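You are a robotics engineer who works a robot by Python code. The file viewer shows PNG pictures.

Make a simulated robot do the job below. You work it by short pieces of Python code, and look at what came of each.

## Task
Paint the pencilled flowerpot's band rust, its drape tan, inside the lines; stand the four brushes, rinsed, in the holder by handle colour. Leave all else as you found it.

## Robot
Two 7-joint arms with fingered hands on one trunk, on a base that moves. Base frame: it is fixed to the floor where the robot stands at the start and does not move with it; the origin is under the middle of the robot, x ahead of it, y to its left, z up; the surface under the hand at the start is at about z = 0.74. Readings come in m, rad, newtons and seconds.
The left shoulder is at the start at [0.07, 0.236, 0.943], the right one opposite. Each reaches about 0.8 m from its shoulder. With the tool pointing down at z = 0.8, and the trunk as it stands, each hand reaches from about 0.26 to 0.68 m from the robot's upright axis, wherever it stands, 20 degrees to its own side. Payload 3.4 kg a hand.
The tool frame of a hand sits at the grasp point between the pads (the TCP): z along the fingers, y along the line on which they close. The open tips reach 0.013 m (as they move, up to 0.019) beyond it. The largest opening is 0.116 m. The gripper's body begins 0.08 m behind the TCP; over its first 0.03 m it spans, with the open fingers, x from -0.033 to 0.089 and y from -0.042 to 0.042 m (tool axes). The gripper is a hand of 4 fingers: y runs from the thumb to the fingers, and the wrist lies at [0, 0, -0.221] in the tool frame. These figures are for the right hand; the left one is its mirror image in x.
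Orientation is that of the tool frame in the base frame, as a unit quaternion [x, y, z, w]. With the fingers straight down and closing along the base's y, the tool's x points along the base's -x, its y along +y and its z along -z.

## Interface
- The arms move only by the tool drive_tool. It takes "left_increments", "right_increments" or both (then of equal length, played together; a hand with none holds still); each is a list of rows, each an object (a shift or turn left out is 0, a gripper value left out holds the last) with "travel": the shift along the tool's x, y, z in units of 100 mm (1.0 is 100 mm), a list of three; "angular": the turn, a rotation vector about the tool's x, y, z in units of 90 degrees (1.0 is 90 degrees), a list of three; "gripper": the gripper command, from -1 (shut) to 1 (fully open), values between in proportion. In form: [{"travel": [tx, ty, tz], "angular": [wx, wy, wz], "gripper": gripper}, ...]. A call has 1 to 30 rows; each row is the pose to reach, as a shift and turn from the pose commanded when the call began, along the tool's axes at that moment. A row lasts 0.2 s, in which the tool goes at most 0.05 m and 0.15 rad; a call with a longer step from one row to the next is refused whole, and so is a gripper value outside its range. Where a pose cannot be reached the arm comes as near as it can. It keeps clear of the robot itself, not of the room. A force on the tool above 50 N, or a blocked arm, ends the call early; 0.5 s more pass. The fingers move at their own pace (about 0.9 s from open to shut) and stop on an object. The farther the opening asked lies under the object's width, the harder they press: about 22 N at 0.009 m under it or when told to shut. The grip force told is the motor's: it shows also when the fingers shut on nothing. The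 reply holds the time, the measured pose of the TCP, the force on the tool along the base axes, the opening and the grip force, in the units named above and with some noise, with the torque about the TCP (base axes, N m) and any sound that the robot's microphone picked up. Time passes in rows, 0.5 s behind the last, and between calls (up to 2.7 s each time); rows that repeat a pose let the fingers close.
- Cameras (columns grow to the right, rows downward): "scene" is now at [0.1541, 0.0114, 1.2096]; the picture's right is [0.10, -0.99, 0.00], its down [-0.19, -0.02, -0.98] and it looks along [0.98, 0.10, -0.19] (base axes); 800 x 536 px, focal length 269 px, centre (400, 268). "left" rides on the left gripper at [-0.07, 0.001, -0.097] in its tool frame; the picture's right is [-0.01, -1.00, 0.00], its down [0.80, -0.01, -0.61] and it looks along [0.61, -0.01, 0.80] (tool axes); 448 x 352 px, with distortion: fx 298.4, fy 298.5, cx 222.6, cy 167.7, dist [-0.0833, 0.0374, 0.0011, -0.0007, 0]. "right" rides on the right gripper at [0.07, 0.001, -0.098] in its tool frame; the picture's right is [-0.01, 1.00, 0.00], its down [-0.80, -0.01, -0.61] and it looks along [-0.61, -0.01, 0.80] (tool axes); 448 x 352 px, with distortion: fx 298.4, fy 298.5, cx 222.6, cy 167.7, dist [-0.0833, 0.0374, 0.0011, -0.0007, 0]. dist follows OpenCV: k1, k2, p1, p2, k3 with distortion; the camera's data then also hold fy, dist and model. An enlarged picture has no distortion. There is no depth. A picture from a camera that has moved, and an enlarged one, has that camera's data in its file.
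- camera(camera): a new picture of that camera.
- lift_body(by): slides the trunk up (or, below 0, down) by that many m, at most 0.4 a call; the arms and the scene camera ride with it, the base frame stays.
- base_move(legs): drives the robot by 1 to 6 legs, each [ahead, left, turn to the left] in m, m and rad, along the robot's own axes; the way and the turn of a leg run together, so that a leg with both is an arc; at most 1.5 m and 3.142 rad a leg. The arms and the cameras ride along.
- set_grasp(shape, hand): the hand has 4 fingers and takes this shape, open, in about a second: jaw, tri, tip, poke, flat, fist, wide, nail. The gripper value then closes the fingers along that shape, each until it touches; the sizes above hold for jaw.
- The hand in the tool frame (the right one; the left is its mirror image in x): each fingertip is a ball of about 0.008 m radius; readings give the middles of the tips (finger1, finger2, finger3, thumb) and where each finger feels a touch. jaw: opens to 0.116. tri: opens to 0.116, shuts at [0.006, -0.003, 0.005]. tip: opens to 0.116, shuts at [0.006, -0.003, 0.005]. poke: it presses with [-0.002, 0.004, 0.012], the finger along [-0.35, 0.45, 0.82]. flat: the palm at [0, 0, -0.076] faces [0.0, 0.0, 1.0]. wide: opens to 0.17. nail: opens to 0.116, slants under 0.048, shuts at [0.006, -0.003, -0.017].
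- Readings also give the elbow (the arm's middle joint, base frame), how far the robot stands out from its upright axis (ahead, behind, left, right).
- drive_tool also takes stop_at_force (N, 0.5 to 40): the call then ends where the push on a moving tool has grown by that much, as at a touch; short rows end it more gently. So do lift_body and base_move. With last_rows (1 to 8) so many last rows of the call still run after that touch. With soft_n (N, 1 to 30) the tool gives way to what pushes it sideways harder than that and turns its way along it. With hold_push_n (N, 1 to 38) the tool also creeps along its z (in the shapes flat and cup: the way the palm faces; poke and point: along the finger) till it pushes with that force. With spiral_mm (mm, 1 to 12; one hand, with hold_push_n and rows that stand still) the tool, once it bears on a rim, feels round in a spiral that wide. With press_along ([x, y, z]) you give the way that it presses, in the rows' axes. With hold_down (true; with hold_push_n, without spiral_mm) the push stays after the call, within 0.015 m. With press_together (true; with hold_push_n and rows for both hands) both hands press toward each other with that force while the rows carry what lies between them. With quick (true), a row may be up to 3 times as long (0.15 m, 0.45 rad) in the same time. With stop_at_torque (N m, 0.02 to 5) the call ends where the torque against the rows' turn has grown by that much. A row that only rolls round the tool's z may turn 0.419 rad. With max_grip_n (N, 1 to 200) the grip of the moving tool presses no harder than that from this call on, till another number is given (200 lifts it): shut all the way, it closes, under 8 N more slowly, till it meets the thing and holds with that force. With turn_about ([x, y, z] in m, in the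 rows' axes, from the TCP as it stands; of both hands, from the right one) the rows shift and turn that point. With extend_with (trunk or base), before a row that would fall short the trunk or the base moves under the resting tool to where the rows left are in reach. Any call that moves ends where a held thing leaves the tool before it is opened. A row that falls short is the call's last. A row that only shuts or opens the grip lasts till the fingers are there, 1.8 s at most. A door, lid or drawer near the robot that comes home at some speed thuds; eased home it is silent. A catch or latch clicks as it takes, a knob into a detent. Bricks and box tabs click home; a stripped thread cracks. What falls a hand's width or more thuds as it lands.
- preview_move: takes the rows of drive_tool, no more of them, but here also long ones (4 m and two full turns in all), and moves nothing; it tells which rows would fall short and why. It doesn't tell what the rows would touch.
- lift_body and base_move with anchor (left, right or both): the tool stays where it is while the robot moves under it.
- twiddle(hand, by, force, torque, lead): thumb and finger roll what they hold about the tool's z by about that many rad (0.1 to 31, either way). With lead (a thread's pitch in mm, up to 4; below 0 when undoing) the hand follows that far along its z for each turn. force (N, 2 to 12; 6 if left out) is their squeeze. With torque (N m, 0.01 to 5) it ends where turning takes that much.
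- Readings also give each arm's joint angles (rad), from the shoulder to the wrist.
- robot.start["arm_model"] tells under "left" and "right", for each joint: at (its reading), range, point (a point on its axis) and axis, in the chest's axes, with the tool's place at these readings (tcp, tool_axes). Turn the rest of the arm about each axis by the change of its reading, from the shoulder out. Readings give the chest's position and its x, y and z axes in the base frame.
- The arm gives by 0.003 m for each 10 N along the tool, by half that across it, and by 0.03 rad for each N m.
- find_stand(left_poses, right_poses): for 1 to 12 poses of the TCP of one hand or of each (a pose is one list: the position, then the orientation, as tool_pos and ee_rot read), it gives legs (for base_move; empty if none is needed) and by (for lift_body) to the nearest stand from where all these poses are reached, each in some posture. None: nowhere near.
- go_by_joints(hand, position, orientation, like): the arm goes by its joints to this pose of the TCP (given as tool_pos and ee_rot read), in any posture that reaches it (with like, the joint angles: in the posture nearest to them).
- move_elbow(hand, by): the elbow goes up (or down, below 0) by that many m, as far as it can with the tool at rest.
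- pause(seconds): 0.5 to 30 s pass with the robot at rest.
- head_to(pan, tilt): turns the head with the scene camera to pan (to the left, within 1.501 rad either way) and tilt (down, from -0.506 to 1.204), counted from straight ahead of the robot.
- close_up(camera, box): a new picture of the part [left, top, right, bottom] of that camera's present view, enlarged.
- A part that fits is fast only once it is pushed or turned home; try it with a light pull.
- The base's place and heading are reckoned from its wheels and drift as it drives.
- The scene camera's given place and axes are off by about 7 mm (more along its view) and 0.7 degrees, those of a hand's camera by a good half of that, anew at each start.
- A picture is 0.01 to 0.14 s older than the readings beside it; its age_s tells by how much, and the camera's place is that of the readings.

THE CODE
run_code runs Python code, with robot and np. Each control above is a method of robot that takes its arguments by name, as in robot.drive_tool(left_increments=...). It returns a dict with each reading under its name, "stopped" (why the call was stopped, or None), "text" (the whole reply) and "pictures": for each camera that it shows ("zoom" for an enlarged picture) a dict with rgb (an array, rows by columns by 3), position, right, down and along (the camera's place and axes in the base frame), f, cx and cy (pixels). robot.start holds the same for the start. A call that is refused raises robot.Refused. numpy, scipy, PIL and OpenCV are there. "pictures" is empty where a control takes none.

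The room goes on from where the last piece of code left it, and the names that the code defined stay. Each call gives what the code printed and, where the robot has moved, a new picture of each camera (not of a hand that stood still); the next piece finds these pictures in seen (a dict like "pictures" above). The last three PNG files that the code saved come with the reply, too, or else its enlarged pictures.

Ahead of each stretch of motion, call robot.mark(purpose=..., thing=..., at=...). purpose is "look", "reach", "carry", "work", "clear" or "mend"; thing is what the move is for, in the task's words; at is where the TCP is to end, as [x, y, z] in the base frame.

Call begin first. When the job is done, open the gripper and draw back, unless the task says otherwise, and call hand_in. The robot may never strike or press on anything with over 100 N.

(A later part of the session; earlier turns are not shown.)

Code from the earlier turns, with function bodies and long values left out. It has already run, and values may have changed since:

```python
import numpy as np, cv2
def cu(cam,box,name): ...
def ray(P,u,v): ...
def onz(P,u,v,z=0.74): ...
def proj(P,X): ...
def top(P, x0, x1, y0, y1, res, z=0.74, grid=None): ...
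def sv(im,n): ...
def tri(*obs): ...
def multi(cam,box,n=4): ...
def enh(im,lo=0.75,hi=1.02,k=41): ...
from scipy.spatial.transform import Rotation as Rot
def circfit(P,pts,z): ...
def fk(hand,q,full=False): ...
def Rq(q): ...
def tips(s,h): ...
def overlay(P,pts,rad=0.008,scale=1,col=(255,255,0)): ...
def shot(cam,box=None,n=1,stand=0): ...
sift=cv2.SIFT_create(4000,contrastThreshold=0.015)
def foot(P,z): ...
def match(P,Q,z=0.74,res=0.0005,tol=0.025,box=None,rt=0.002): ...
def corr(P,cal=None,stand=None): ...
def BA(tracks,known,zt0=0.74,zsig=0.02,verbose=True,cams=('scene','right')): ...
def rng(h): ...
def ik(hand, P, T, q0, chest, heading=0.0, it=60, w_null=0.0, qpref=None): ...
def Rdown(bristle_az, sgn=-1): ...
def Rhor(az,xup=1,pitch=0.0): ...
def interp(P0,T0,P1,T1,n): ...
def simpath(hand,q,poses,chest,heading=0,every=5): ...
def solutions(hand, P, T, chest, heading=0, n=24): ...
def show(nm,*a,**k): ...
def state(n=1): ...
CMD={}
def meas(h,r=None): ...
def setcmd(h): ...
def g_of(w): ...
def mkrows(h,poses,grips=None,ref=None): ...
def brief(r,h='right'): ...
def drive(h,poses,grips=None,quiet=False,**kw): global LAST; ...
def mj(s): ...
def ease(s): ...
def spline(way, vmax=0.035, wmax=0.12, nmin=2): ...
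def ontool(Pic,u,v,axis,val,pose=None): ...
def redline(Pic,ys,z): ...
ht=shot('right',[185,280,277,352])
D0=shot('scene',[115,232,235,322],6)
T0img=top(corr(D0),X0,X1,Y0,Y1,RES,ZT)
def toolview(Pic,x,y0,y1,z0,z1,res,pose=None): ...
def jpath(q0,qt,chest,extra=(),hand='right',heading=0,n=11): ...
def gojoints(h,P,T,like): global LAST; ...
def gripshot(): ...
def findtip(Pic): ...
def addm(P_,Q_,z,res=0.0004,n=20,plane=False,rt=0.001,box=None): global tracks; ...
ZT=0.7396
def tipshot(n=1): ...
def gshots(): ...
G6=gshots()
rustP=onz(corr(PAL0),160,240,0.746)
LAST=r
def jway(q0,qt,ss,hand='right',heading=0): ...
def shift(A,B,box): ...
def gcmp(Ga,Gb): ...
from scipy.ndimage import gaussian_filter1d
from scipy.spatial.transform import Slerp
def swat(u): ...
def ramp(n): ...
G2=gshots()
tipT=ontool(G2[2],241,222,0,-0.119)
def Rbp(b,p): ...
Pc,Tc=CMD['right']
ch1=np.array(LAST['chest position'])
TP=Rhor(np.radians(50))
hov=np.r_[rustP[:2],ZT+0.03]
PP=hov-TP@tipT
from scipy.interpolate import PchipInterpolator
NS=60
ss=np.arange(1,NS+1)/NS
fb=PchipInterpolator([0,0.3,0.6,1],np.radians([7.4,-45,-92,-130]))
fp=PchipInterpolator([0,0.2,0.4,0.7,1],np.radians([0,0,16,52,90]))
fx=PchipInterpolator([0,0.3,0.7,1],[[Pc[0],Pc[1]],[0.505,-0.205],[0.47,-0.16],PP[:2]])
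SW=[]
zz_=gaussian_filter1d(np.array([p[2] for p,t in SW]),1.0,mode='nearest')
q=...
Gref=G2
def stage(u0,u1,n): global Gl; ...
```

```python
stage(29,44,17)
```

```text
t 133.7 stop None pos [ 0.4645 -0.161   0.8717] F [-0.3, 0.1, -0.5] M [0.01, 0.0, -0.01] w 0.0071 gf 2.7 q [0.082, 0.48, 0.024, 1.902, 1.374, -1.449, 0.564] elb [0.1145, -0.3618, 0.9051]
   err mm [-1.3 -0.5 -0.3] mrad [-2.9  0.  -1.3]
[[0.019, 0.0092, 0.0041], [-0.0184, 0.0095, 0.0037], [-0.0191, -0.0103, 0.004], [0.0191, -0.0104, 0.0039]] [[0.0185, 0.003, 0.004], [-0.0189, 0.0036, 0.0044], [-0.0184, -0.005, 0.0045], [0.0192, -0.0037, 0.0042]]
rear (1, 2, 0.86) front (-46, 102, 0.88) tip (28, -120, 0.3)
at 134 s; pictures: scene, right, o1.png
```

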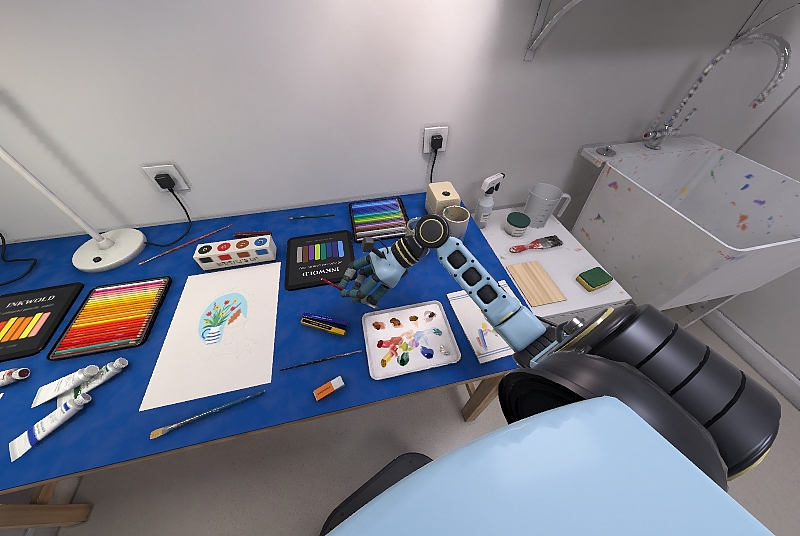

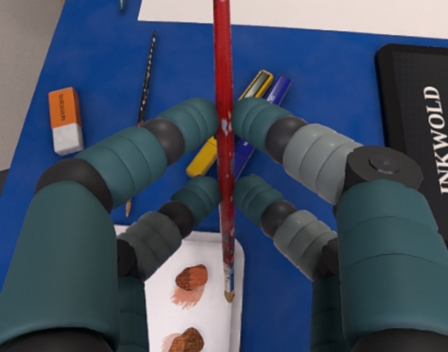

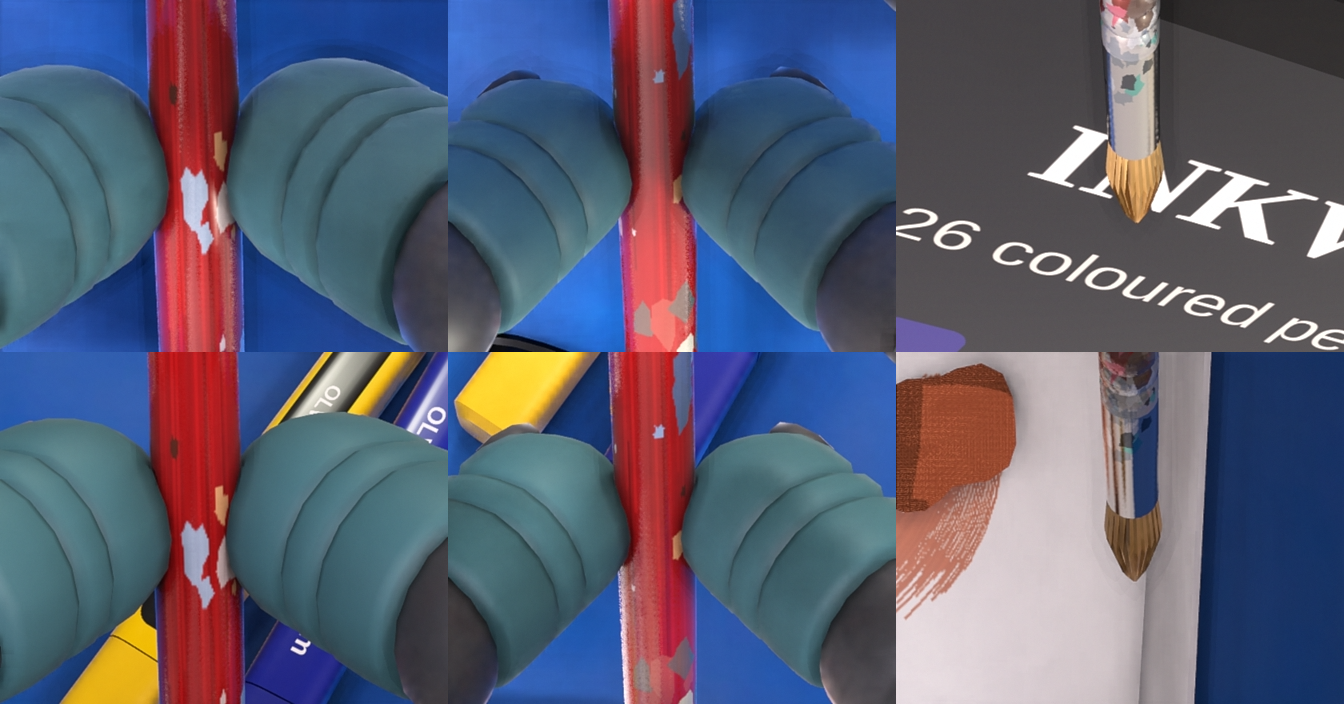

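```python
stage(44,60,19)
sT=shot('scene',[350,285,430,345],2); sv(sT['rgb'],'o2')
```

```text
t 138.0 stop None pos [ 0.4178 -0.1951  0.8886] F [-0.3, -0.6, -0.5] M [0.02, -0.01, 0.0] w 0.0068 gf 3.2 q [-0.414, 0.077, 0.387, 2.044, 1.742, -1.182, 0.119] elb [-0.0156, -0.2683, 0.8806]
   err mm [-1.3  2.4 -0. ] mrad [-4.4  2.7  0.8]
[[0.019, 0.0092, 0.0041], [-0.0186, 0.0096, 0.0041], [-0.0191, -0.0103, 0.004], [0.0191, -0.0104, 0.0039]] [[0.0183, 0.0027, 0.0041], [-0.0194, 0.0036, 0.0038], [-0.0182, -0.0042, 0.0049], [0.0192, -0.0034, 0.0037]]
rear (2, 2, 0.81) front (2, 2, 0.91) tip (105, 61, 0.58)
at 138 s; pictures: scene, right, o1.png, o2.png
```

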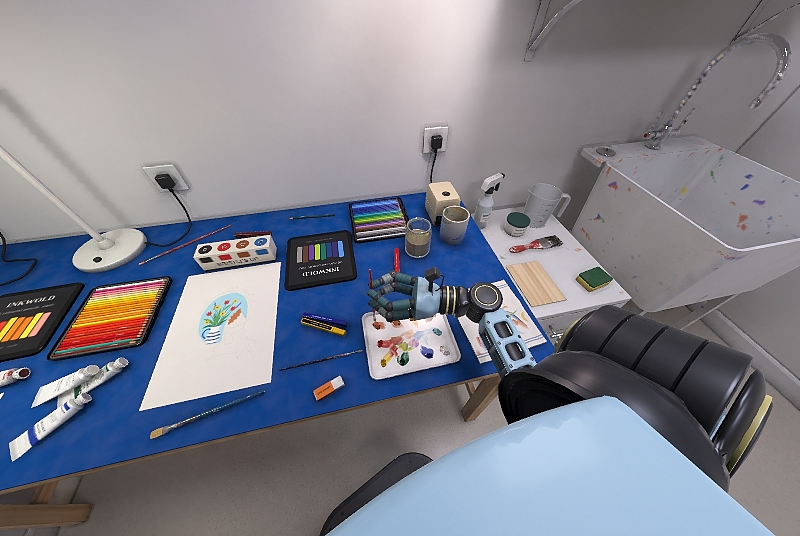

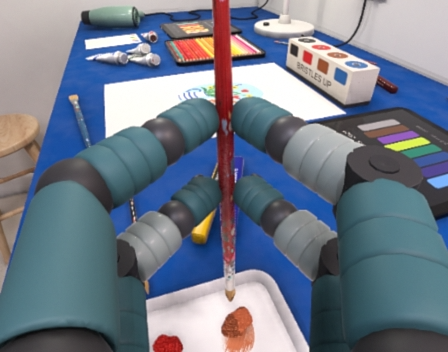

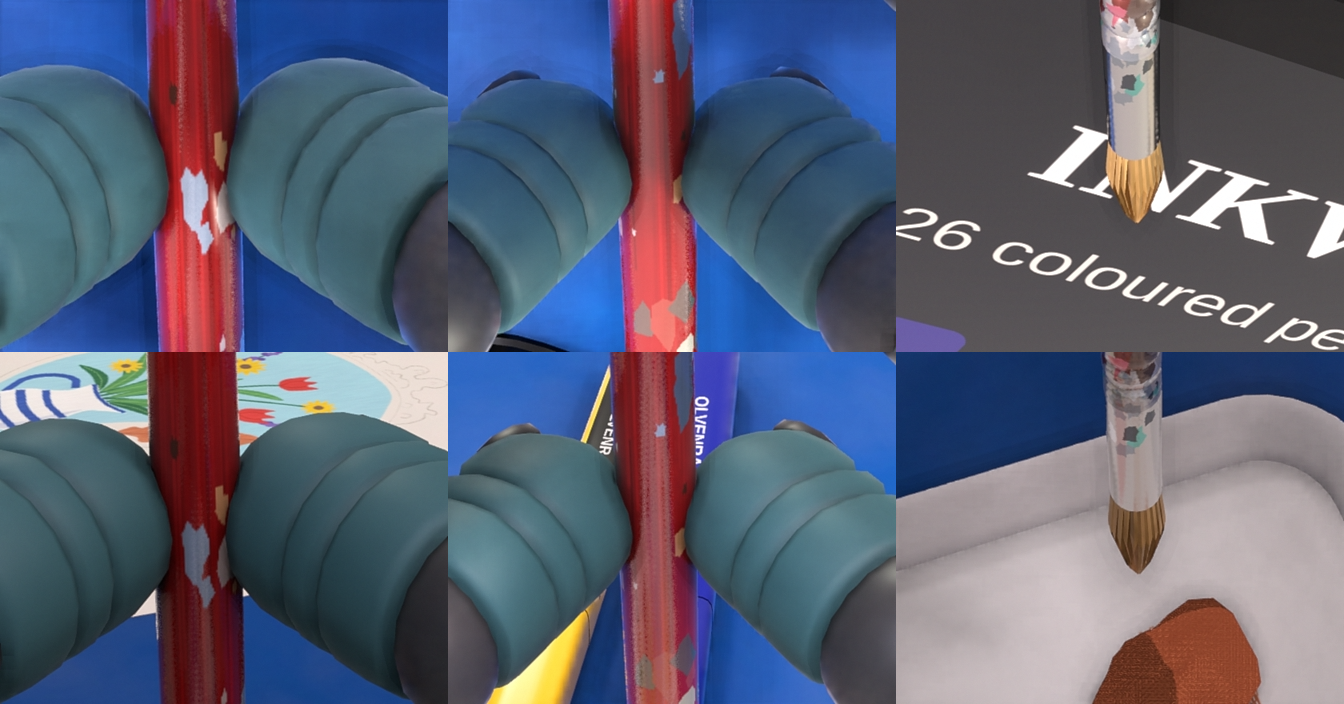

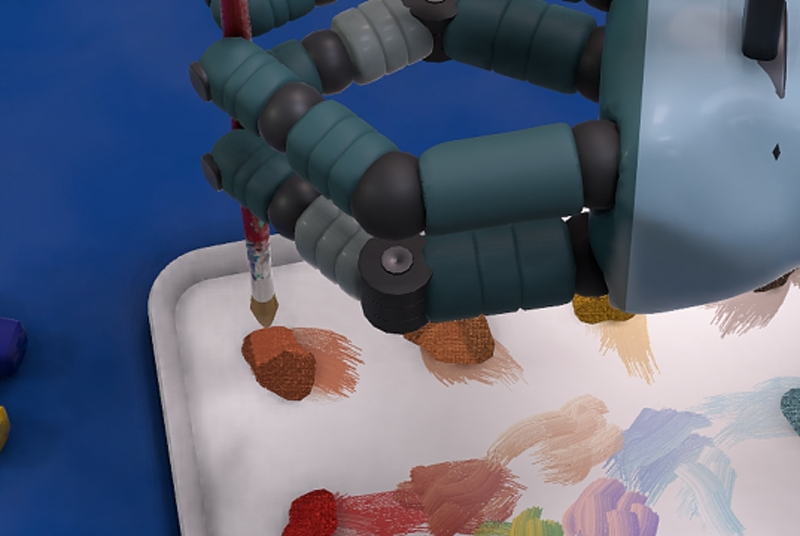

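```python
P,T=meas('right')
X,e=tri((corr(Gl[2]),243,222),(corr(sT),265,328)); print('tip',X,e,T.T@(X-P))
a=ontool(G6[0],240,128,2,0.0045-0.002); b=ontool(Gl[0],197,205,2,0.0045-0.003); print(a,b)
hp=shot('right',[140,262,310,352]); sv(cv2.resize(hp['rgb'],None,fx=2,fy=2),'o1')
hq=shot('right',[90,40,360,130]); sv(cv2.resize(hq['rgb'],None,fx=2,fy=2),'o2')
```

```text
tip [ 0.4246 -0.1919  0.7673] [0.0017, 0.0017] [-0.12126646  0.00306474  0.00743121]
[-0.0279686   0.02980133  0.0025    ] [ 0.01386313 -0.0010645   0.0015    ]
at 138 s; pictures: o1.png, o2.png
```

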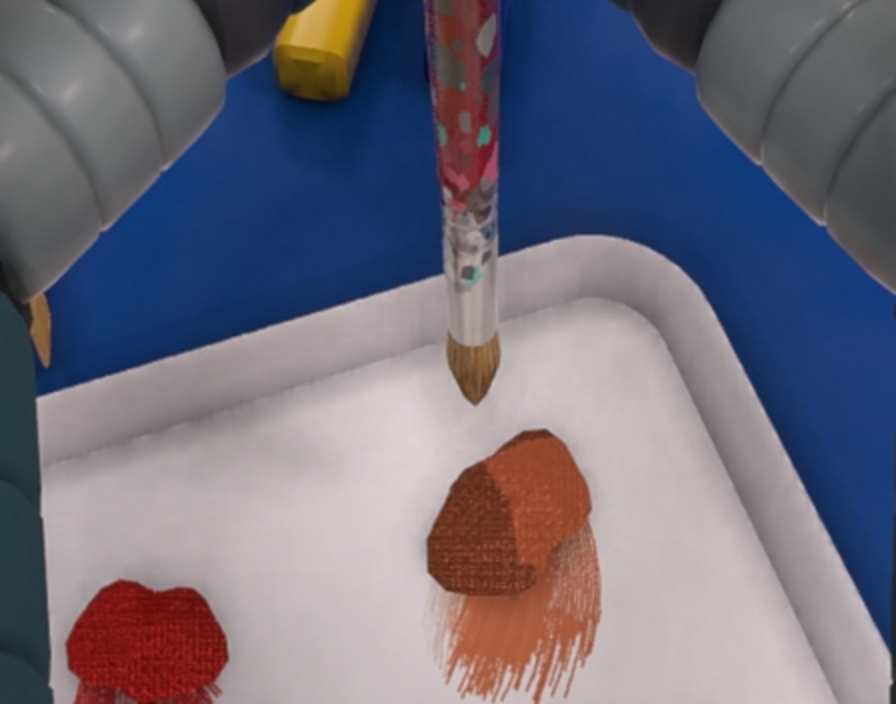

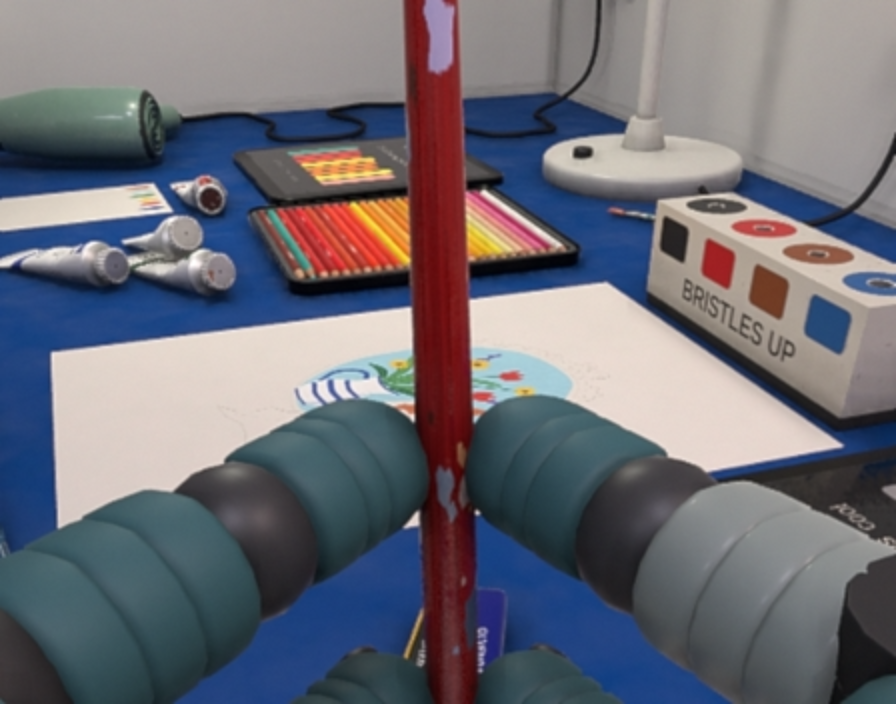

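```python
SX=-0.1215
def tip_from(Pic,u,v): return ontool(Pic,u,v,0,SX)
tipT=tip_from(Gl[2],243,222); print(tipT)
bl=onz(corr(hp),505/2,515/2,0.7465); print('blob',bl,rustP)
P,T=meas('right'); Pc,Tc=CMD['right']
tipW=P+T@tipT; print('tip',tipW)
dlt=np.r_[bl[:2],0.7455]-tipW; print(dlt)
robot.mark(purpose="work", thing="the rust paint", at=(P+dlt).round(4).tolist())
r=drive('right',[(Pc+dlt*[min(1,s*1.6),min(1,s*1.6),s],Tc) for s in (0.1,0.3,0.55,0.75,0.9,1)])
Gl=gshots(); sT=shot('scene',[360,305,405,340],2); sv(np.hstack([g['rgb'] for g in Gl]),'o1'); sv(sT['rgb'],'o2')
```

```text
[-0.1215      0.00215137  0.00587898]
blob [ 0.42321632 -0.1983222   0.7465    ] [ 0.42526679 -0.19400522  0.746     ]
tip [ 0.42290246 -0.19250441  0.76707359]
[ 0.00031386 -0.00581779 -0.02157359]
t 139.5 stop None pos [ 0.419  -0.2018  0.8669] F [0.5, -0.1, 0.4] M [0.02, 0.01, 0.02] w 0.0053 gf 2.7 q [-0.396, 0.075, 0.393, 1.96, 1.766, -1.203, 0.045] elb [-0.0098, -0.2669, 0.8836]
   err mm [-0.4  1.5 -0.2] mrad [-1.2  2.6 -2.3]
at 139 s; pictures: scene, right, o1.png, o2.png
```

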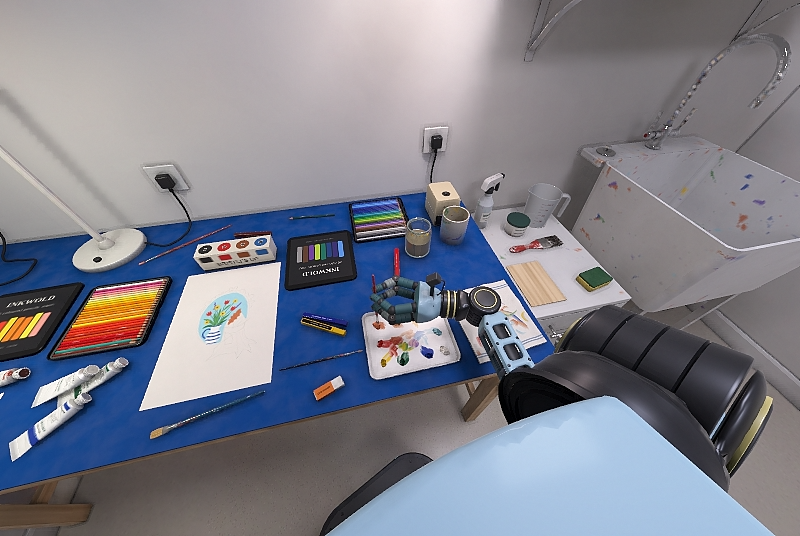

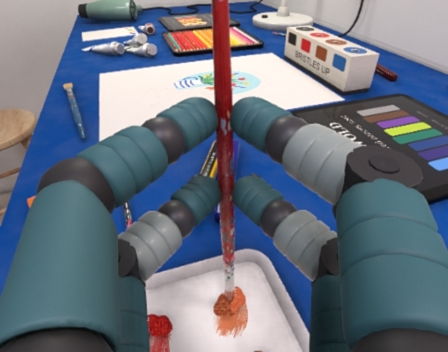

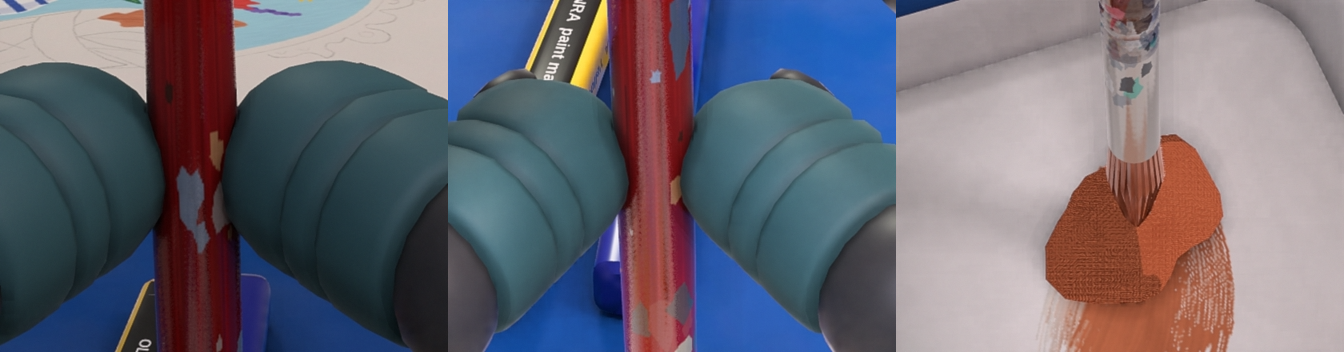

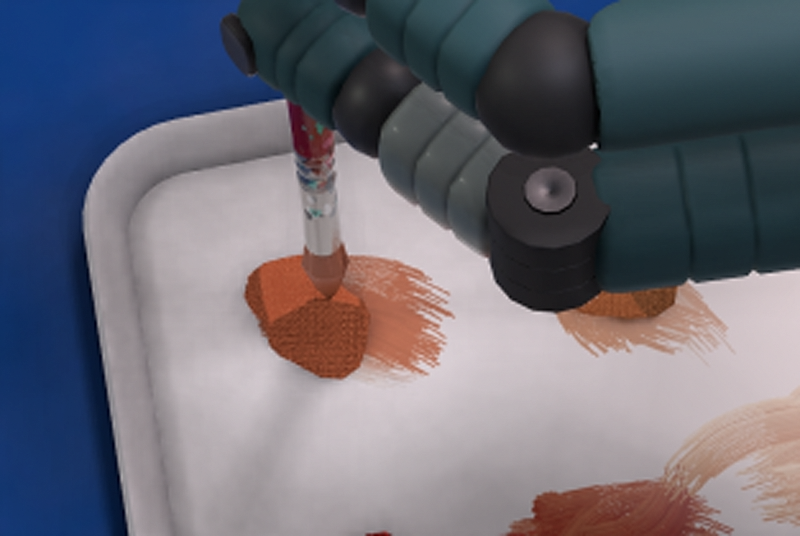

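```python
Pc,Tc=CMD['right']
path=[(Pc+[0.003*np.sin(a),0.003*(1-np.cos(a))-0.001*min(1,a),-0.0015*min(1,a/2)],Tc) for a in np.arange(1,7)*2*np.pi/8]
r=drive('right',path)
Gm=gshots(); sT=shot('scene',[360,305,405,340],2); sv(np.vstack([np.hstack([g['rgb'] for g in G]) for G in (Gl,Gm)]),'o1'); sv(sT['rgb'],'o2')
```

```text
t 141.0 stop None pos [ 0.4144 -0.2006  0.8658] F [-0.5, -0.7, 0.5] M [0.0, 0.01, 0.01] w 0.0053 gf 3.0 q [-0.414, 0.068, 0.393, 1.97, 1.766, -1.203, 0.037] elb [-0.0138, -0.2647, 0.8826]
   err mm [-2.   0.7  0.2] mrad [-3.1  3.2 -1.6]
at 141 s; pictures: scene, right, o1.png, o2.png
```

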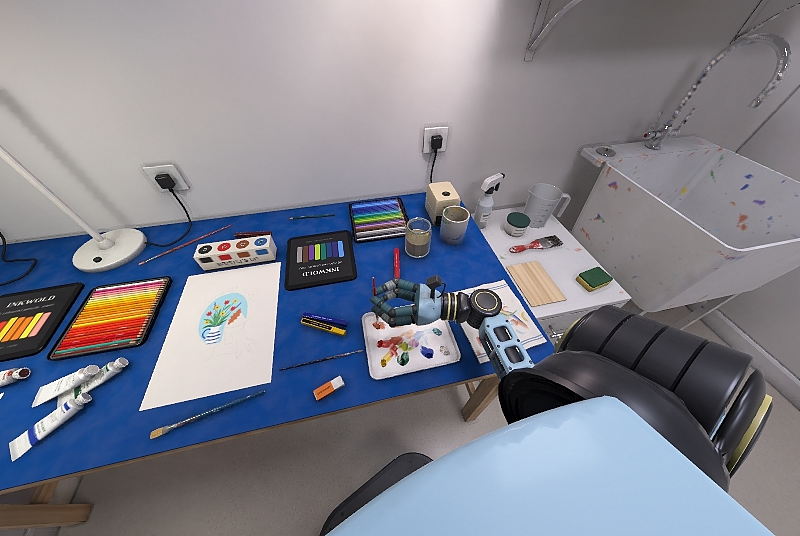

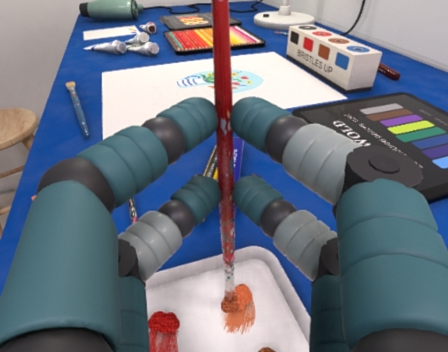

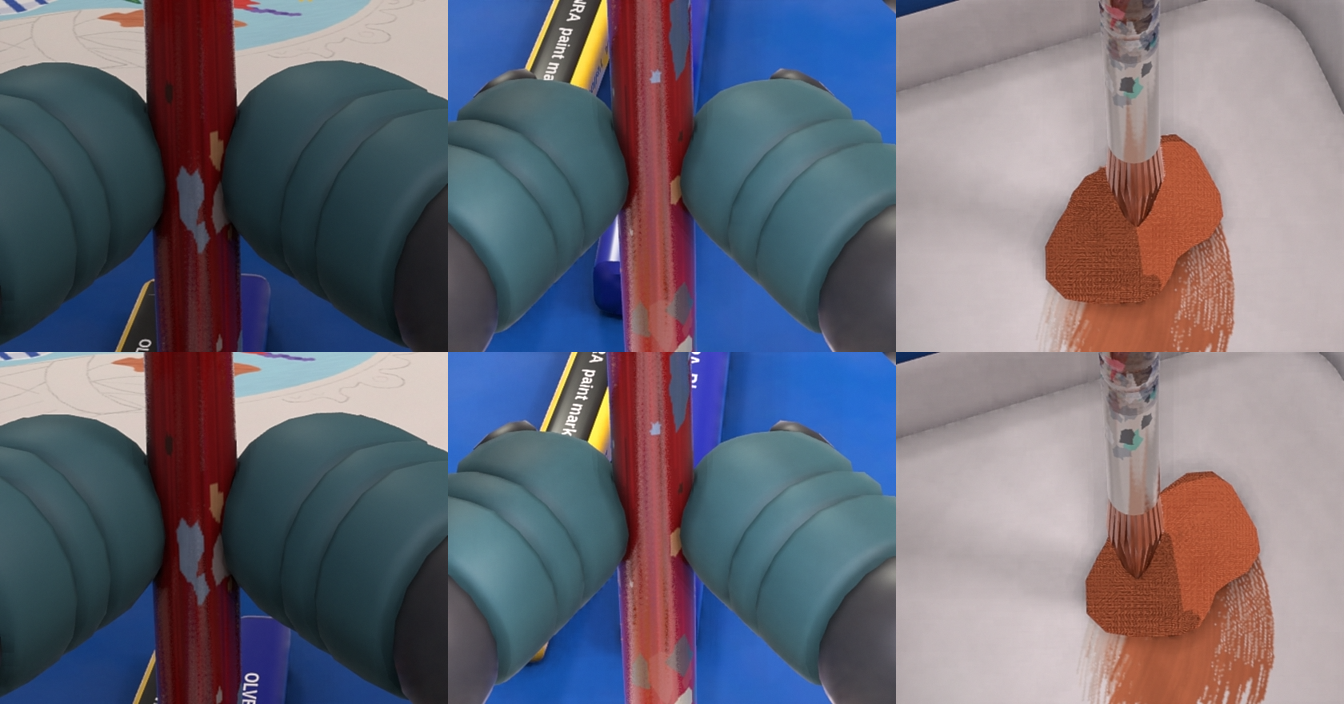

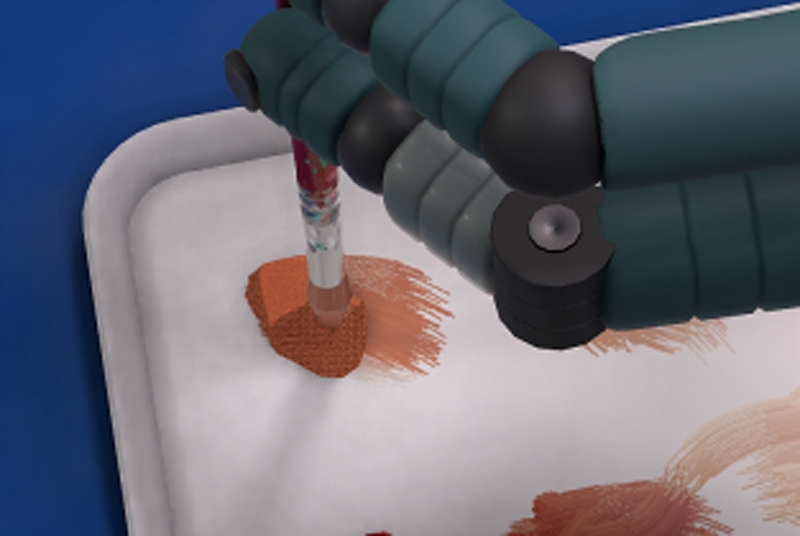

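```python
ZP=0.7400
MX1,MY1,MRES,MN=0.70,0.215,0.00015,1300
def mapimg(Pic,z=ZP): return top(Pic,MX1-MN*MRES+1e-9,MX1,MY1-MN*MRES+1e-9,MY1,MRES,z)
MAP=mapimg(corr(D0))
def px2w(p): p=np.asarray(p,float); return np.stack([MX1-p[...,1]*MRES,MY1-p[...,0]*MRES],-1)
def w2px(w): w=np.asarray(w,float); return np.stack([(MY1-w[...,1])/MRES,(MX1-w[...,0])/MRES],-1)
ka,da=sift.detectAndCompute(cv2.cvtColor(T0img,cv2.COLOR_RGB2GRAY),None); kb,db=sift.detectAndCompute(cv2.cvtColor(MAP,cv2.COLOR_RGB2GRAY),None)
ms=[m for m,n in cv2.BFMatcher().knnMatch(da,db,k=2) if m.distance<0.7*n.distance]
Mo,_=cv2.estimateAffine2D(np.array([ka[m.queryIdx].pt for m in ms]),np.array([kb[m.trainIdx].pt for m in ms]),ransacReprojThreshold=1.5); print(Mo)
f=lambda L: np.array(L,float)@Mo[:,:2].T+Mo[:,2]
bandtop=[(492,176),(520,207),(553,234),(606,267),(665,287),(715,291),(750,286),(790,275)]
bandbot=[(757,353),(720,373),(680,379),(640,378),(590,366),(545,346),(505,318),(475,291),(459,263)]
BAND=f(bandtop+bandbot)
DRAPE=f([(459,263),(420,345),(385,420),(343,464),(270,488),(256,557),(215,599),(132,628),(223,648),(312,637),(385,664),(452,707),(535,727),(542,778),(528,855),(657,751),(700,806),(741,882),(749,785),(740,713),(795,727),(860,772),(818,672),(752,605),(733,532),(745,440),(755,355),(720,373),(680,379),(640,378),(590,366),(541,344),(556,420),(554,495),(527,552),(430,501),(473,292)])
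def drawpoly(im,polys,col=(0,200,0)):
    im=im.copy()
    for p in polys: cv2.polylines(im,[np.round(p*16).astype(np.int32)],True,col,1,cv2.LINE_AA,4)
    return im
bc=px2w(BAND.mean(0)); print(bc,cv2.contourArea(BAND.astype(np.float32))*MRES**2*1e4,cv2.contourArea(DRAPE.astype(np.float32))*MRES**2*1e4)
TW=Rhor(np.radians(60)); hv=np.r_[0.606,0.100,ZP+0.02]; PW=hv-TW@tipT
Pc,Tc=CMD['right']
path=spline([(Pc,Tc),(Pc+[0,0,0.028],Tc),(Pc+(PW-Pc)*[0.5,0.5,0]+[0,0,0.034],Rhor(np.radians(55))),(PW,TW)],vmax=0.02,wmax=0.05); print(len(path))
pv=robot.preview_move(right_increments=mkrows('right',path))['text']; print(pv)
if pv.startswith('every'):
    robot.mark(purpose="carry", thing="the loaded red brush to the band", at=PW.round(4).tolist())
    r=drive('right',path); print(r['right_fingertips'],r.get('right_touch'))
    Gl=gshots(); sv(np.hstack([g['rgb'] for g in Gl]),'o1')
    hp=shot('right',[135,222,320,352],3); sv(cv2.resize(hp['rgb'],None,fx=2,fy=2,interpolation=cv2.INTER_CUBIC),'o2')
```

```text
[[ 1.00111999e+00 -2.99725154e-04  1.33846068e+02]
 [ 2.55984998e-04  1.00029730e+00  2.27000810e+02]]
[0.62100113 0.1025214 ] 6.798098941711428 36.462245406293675
22
every row is in reach
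right fingertips at the last pose, as now bent (base frame): [[0.61, 0.096, 0.9], [0.611, 0.095, 0.862], [0.594, 0.106, 0.862], [0.593, 0.106, 0.9]]
t 146.2 stop None pos [0.6013 0.0966 0.8799] F [0.5, 0.3, -0.2] M [0.0, 0.0, 0.03] w 0.0064 gf 2.7 q [0.391, -0.169, -0.243, 1.161, 1.503, -0.761, 0.01] elb [0.1995, -0.1813, 0.9072]
   err mm [ 0.1  0.6 -1.6] mrad [-1.2 -0.7  0.4]
[[0.019, 0.0092, 0.0041], [-0.019, 0.0101, 0.0044], [-0.0187, -0.0103, 0.0055], [0.0188, -0.0103, 0.0035]] [[0.0178, 0.0032, 0.0043], [-0.0185, 0.0038, 0.0048], [-0.018, -0.0033, 0.0049], [0.0188, -0.0038, 0.0042]]
at 146 s; pictures: scene, right, o1.png, o2.png
```

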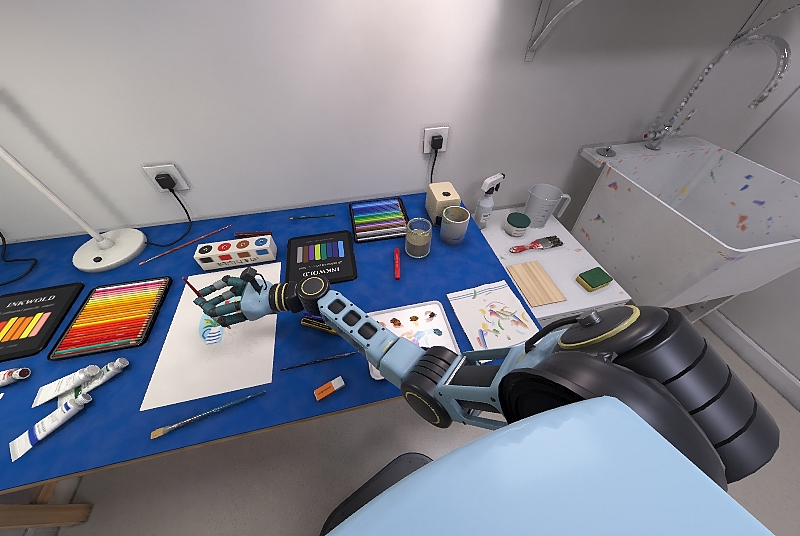

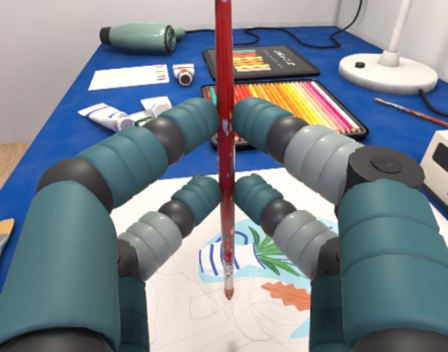

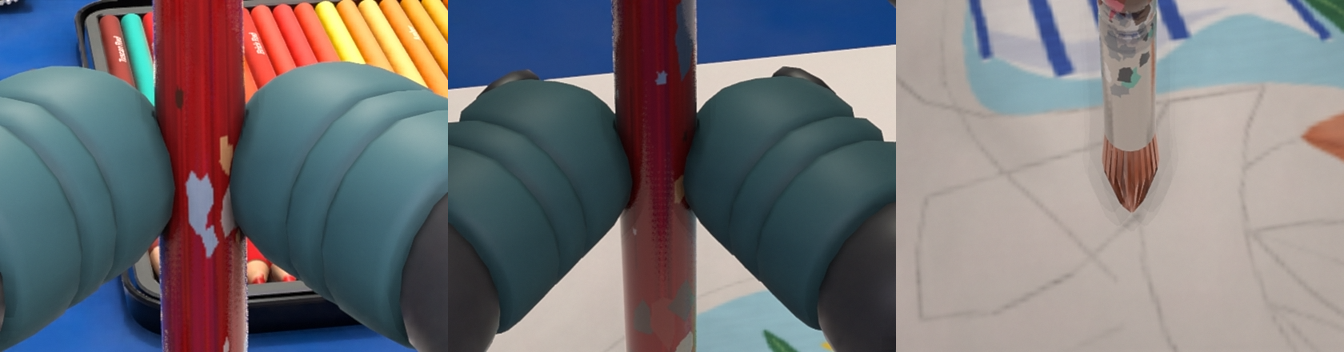

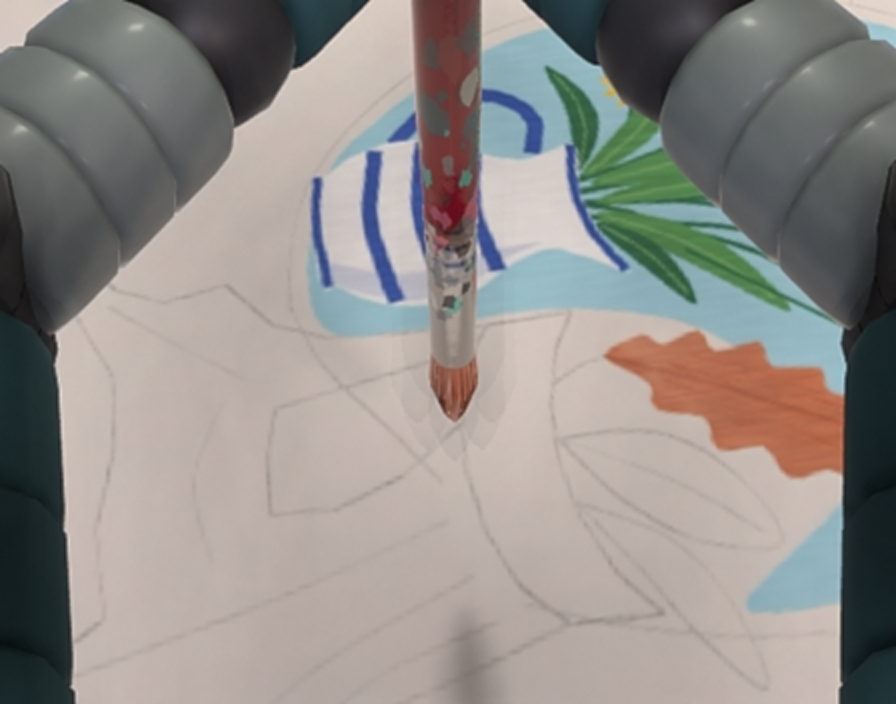

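```python
q1=shot('right',[175,270,250,329],6); q2=shot('right',[215,270,290,329],6)
def cst(im,lo=0.8,hi=1.03):
    g=im.astype(np.float32); w=np.percentile(g.reshape(-1,3),80,axis=0); return (np.clip((g/w-lo)/(hi-lo),0,1)*255).astype(np.uint8)
sv(cv2.resize(np.hstack([cst(q1['rgb'],0.7,1.08),cst(q2['rgb'],0.7,1.08)]),None,fx=1.7,fy=1.7,interpolation=cv2.INTER_CUBIC),'o1')
hm=mapimg(corr(hp))
sv(drawpoly(hm,[BAND,DRAPE])[250:1150,200:1100],'o2')
sv(drawpoly(cst(MAP,0.6,1.08),[BAND,DRAPE])[250:1150,200:1100],'o3')
```

```text
at 146 s; pictures: o1.png, o2.png, o3.png
```

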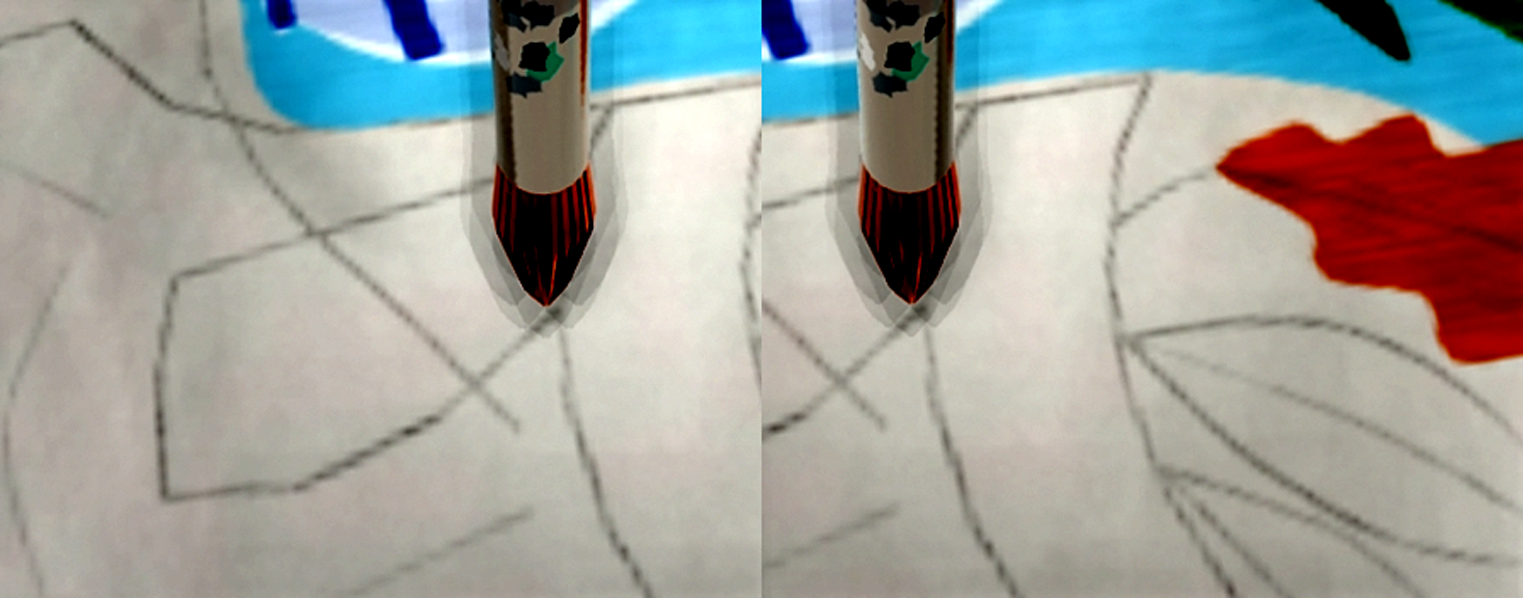

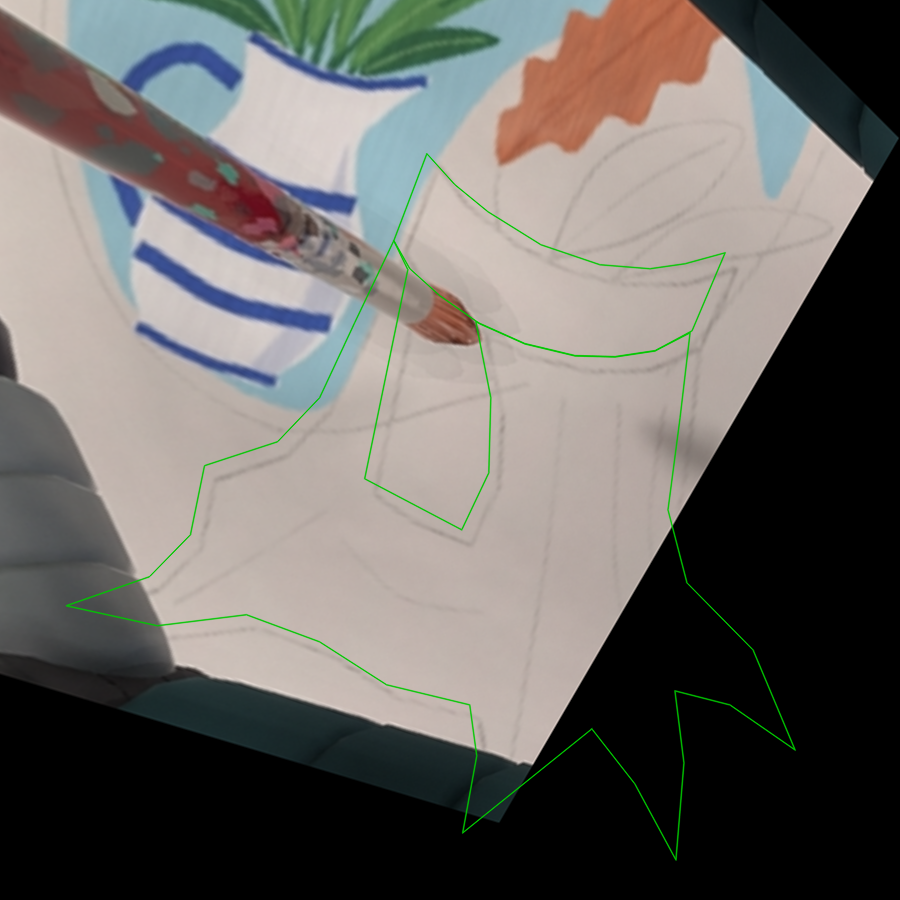

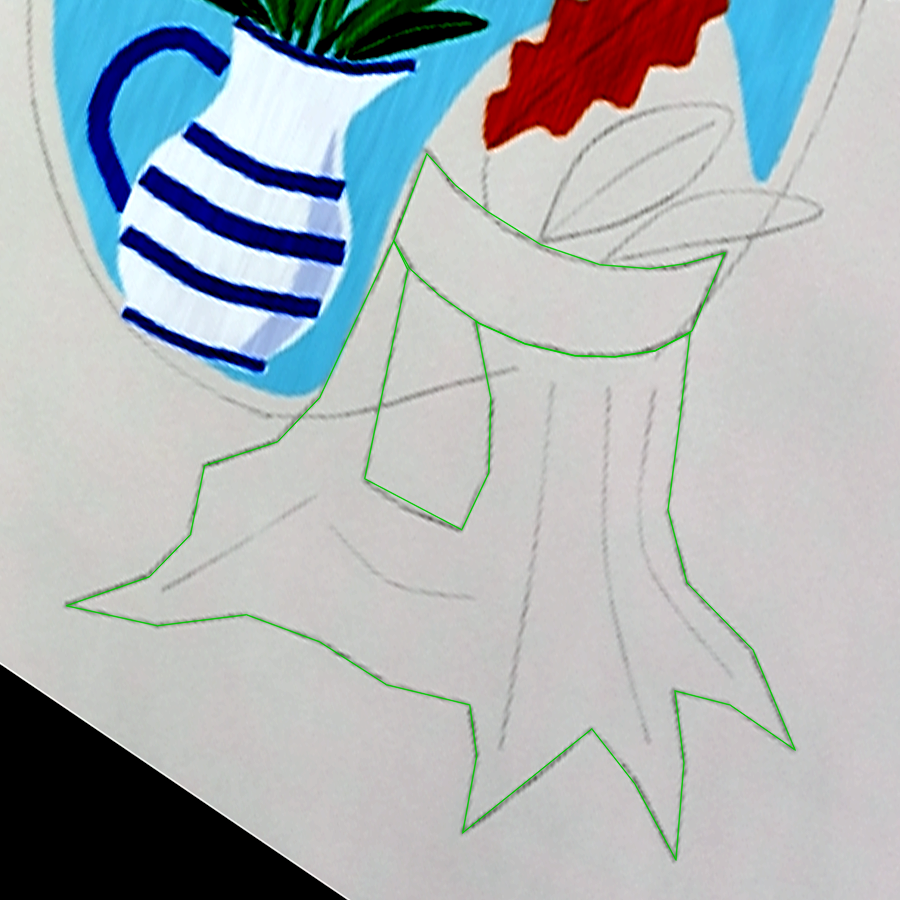

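```python
def feat(im,s=1.6):
    g=np.log(cv2.GaussianBlur(im.astype(np.float32).mean(2)+5,(0,0),s))
    f=g-cv2.GaussianBlur(g,(0,0),9)
    return np.tanh(f/0.035).astype(np.float32)
MAPF=cv2.GaussianBlur(feat(MAP),(0,0),1.5); MAPOK=cv2.erode((MAP.sum(2)>0).astype(np.uint8),np.ones((61,61)))
def handmask(Pic):
    # pixels of a hand-camera picture that show the desk (not fingers or brush)
    h,w=Pic['rgb'].shape[:2]; v,u=np.mgrid[:h,:w]
    xn=(u-Pic['cx'])/Pic['f']; yn=(v-Pic['cy'])/Pic['f']; U=222.6+298.4*xn; V=167.7+298.4*yn
    m=(np.abs(U-229)>11)|(V>306)
    m&=(U>153)&(U<305)&(V>232)&((V-283)>-(U-147)*1.15-8)&((V-283)>-(311-U)*1.15-8)
    return m
def register(Pic,init=(0,0),extra=None,verbose=True,scale=True):
    C=corr(Pic); im=mapimg(C); Q=dict(C); Q['rgb']=np.dstack([handmask(Pic).astype(np.uint8)*255]*3)
    m=(mapimg(Q)[...,0]>200).astype(np.uint8); m=cv2.erode(m,np.ones((25,25)))&MAPOK
    if extra is not None: m&=extra
    Fh=cv2.GaussianBlur(feat(im),(0,0),1.5)
    ys,xs=np.where(m>0); k=np.random.RandomState(0).permutation(len(ys))[:40000]; ys=ys[k];xs=xs[k]; a=Fh[ys,xs]
    c0=w2px(np.array(C['position'][:2]))
    from scipy.ndimage import map_coordinates
    def warp(p): 
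        X=xs-c0[0];Y=ys-c0[1]
        return c0[0]+(1+p[2])*X-p[3]*Y+p[0], c0[1]+(1+p[2])*Y+p[3]*X+p[1]
    def cost(p):
        x,y=warp(p); b=map_coordinates(MAPF,[y,x],order=1); return -np.corrcoef(a,b)[0,1]
    best=min(((cost([dx,dy,0,0]),dx,dy) for dx in np.arange(-30,31,4)+init[0] for dy in np.arange(-30,31,4)+init[1]))
    from scipy.optimize import minimize
    g=lambda x:[x[0],x[1],x[2]*0.002*scale,x[3]*0.002]
    s=minimize(lambda x:cost(g(x)),[best[1],best[2],0,0],method='Nelder-Mead',options=dict(xatol=0.05,fatol=1e-4,initial_simplex=np.array([best[1],best[2],0,0])+np.vstack([np.zeros(4),2*np.eye(4)])))
    p=g(s.x); H=C['position'][2]-ZP
    off=np.array([-p[1]*MRES,-p[0]*MRES,p[2]*H])   # true camera place (map frame) minus reported
    if verbose: print('reg corr %.2f off mm'%-s.fun,(off*1000).round(2),'rot mrad %.1f'%(p[3]*1000))
    return off,p,-s.fun
off,p,_=register(hp)
tipT=tip_from(Gl[2],235,212); P,T=meas('right'); print(tipT,P+T@tipT+off)
sS=shot('scene',[180,295,250,360],2); sv(sS['rgb'],'o1')
```

```text
reg corr 0.86 off mm [2.5  1.23 0.58] rot mrad -3.4
[-0.1215      0.00022964  0.00926856] [0.60871145 0.10559046 0.75897104]
at 146 s; pictures: o1.png
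```

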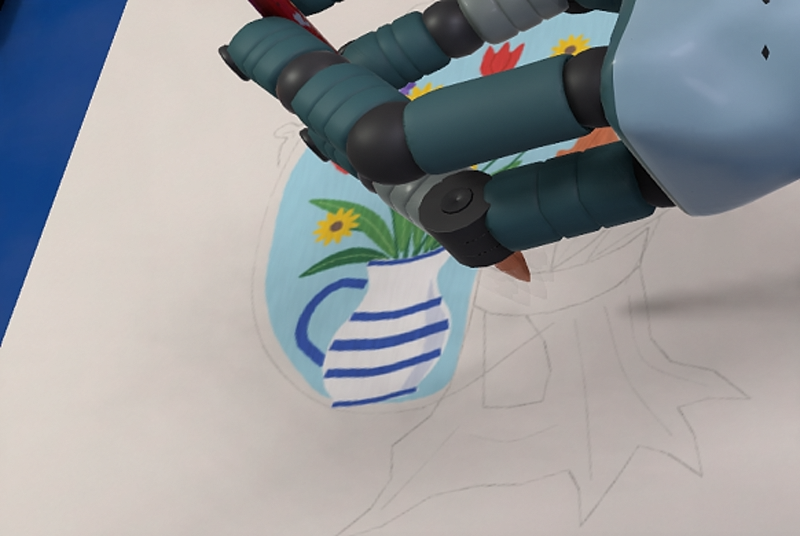

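```python
def shifted(Pic,off,rot=0):
    C=corr(Pic); C['position']=C['position']+off
    Rz=Rot.from_euler('z',rot).as_matrix()
    for k in ('right','down','along'): C[k]=Rz@C[k]
    return C
def regscene(Pic,box=(380,1130,200,1100),mask=None,verbose=True):
    C=corr(Pic); im=mapimg(C); m=np.zeros(im.shape[:2],np.uint8); m[box[0]:box[1],box[2]:box[3]]=1
    ok=(im.astype(int).max(2)>120); m&=cv2.erode(ok.astype(np.uint8),np.ones((25,25)))&MAPOK
    if mask is not None: m&=mask
    Fh=cv2.GaussianBlur(feat(im),(0,0),1.5); ys,xs=np.where(m>0); k=np.random.RandomState(0).permutation(len(ys))[:40000]; ys=ys[k];xs=xs[k]; a=Fh[ys,xs]
    from scipy.ndimage import map_coordinates
    from scipy.optimize import minimize
    cost=lambda p:-np.corrcoef(a,map_coordinates(MAPF,[ys+p[1],xs+p[0]],order=1))[0,1]
    b=min((cost([dx,dy]),dx,dy) for dx in range(-20,21,4) for dy in range(-20,21,4))
    s=minimize(cost,[b[1],b[2]],method='Nelder-Mead',options=dict(xatol=0.05,initial_simplex=np.array([b[1],b[2]])+np.array([[0,0],[2,0],[0,2]])))
    off=np.array([-s.x[1]*MRES,-s.x[0]*MRES,0])
    if verbose: print('scene reg corr %.2f'%-s.fun,(off*1000).round(2))
    return off
offS=regscene(sS)
for sg in (1,-1):
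    Ch=shifted(Gl[2],off,sg*p[3]); print(np.corrcoef(feat(mapimg(shifted(hp,off,sg*p[3])))[500:900,450:800].ravel(),MAPF[500:900,450:800].ravel())[0,1])
Ch=shifted(Gl[2],off,-p[3])
X,e=tri((Ch,235,212),(shifted(sS,offS),529,281)); print(X,e)
o,dd=ray(Ch,235,212); print('range along ray',(X-o)@dd, 'assumed',np.linalg.norm(P+T@tipT-corr(Gl[2])['position']))
```

```text
scene reg corr 0.93 [0.18 0.09 0.  ]
0.36453507000066143
0.6732425069062015
[0.6077 0.1046 0.7618] [0.0001, 0.0001]
range along ray 0.21344694463816816 assumed 0.21658980560933758
at 146 s; pictures: none, as the robot has not moved
```

```python
SX=-0.1188
def findtip2(Pic,guess=(238,218)):
    # lowest point of the bristles in a tipshot
    im=cv2.GaussianBlur(Pic['rgb'].astype(np.float32),(0,0),0.8); 
    return im
tipT=tip_from(Gl[2],235,212); OFF=off.copy()
def tcp_for(tip,T=None):
    T=TW if T is None else T
    return np.array(tip)-OFF-T@tipT
def resample(L,step):
    L=np.asarray(L,float); s=np.r_[0,np.cumsum(np.linalg.norm(np.diff(L[:,:2],axis=0),axis=1))]; n=max(1,int(np.ceil(s[-1]/step)))
    u=np.linspace(0,s[-1],n+1); return np.stack([np.interp(u,s,L[:,k]) for k in range(L.shape[1])],-1)
def even(L,n):
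    L=np.asarray(L,float); s=np.r_[0,np.cumsum(np.linalg.norm(np.diff(L,axis=0),axis=1))]; u=np.linspace(0,s[-1],n)
    return np.stack([np.interp(u,s,L[:,k]) for k in range(2)],-1)
BT=even(px2w(BAND[:8]),41); BB=even(px2w(BAND[8:][::-1]),41); BC=(BT+BB)/2
print(np.linalg.norm(BT-BB,axis=1)[::5].round(4),BC[::5].round(4))
Pc,Tc=CMD['right']; tg=tcp_for(np.r_[BC[10],ZP+0.004])
robot.mark(purpose="work", thing="the band, in rust", at=tcp_for(np.r_[BC[32],ZP]).round(4).tolist())
r=drive('right',[(Pc+(tg-Pc)*s,TW) for s in (0.1,0.35,0.65,0.9,1)])
def look(n=2,show=True):
    global hp,ht,Gl,off,preg
    hp=shot('right',[135,222,320,352],n); Gl=gshots(); ht=Gl[2]
    off,preg,cc=register(hp,init=(-OFF[1]/MRES,-OFF[0]/MRES))
    if show: sv(np.hstack([g['rgb'] for g in Gl]),'o1')
look()
sS=shot('scene',[190,295,260,360],2); sv(sS['rgb'],'o2')
```

```text
[0.014  0.0148 0.0149 0.015  0.0148 0.0143 0.0141 0.0138 0.0127] [[0.633  0.1235]
 [0.628  0.1196]
 [0.624  0.1147]
 [0.6205 0.1093]
 [0.6179 0.1035]
 [0.6161 0.0974]
 [0.6157 0.091 ]
 [0.6165 0.0847]
 [0.6188 0.0788]]
t 147.6 stop None pos [0.6172 0.1069 0.8609] F [0.4, 0.1, -1.0] M [0.03, -0.01, 0.01] w 0.0065 gf 3.4 q [0.482, -0.201, -0.222, 0.956, 1.609, -0.757, -0.148] elb [0.2187, -0.1733, 0.9216]
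   err mm [-0.2  0.1 -1.3] mrad [ 0.  -0.   1.6]
reg corr 0.87 off mm [2.46 1.32 1.08] rot mrad -5.1
at 148 s; pictures: scene, right, o1.png, o2.png
```

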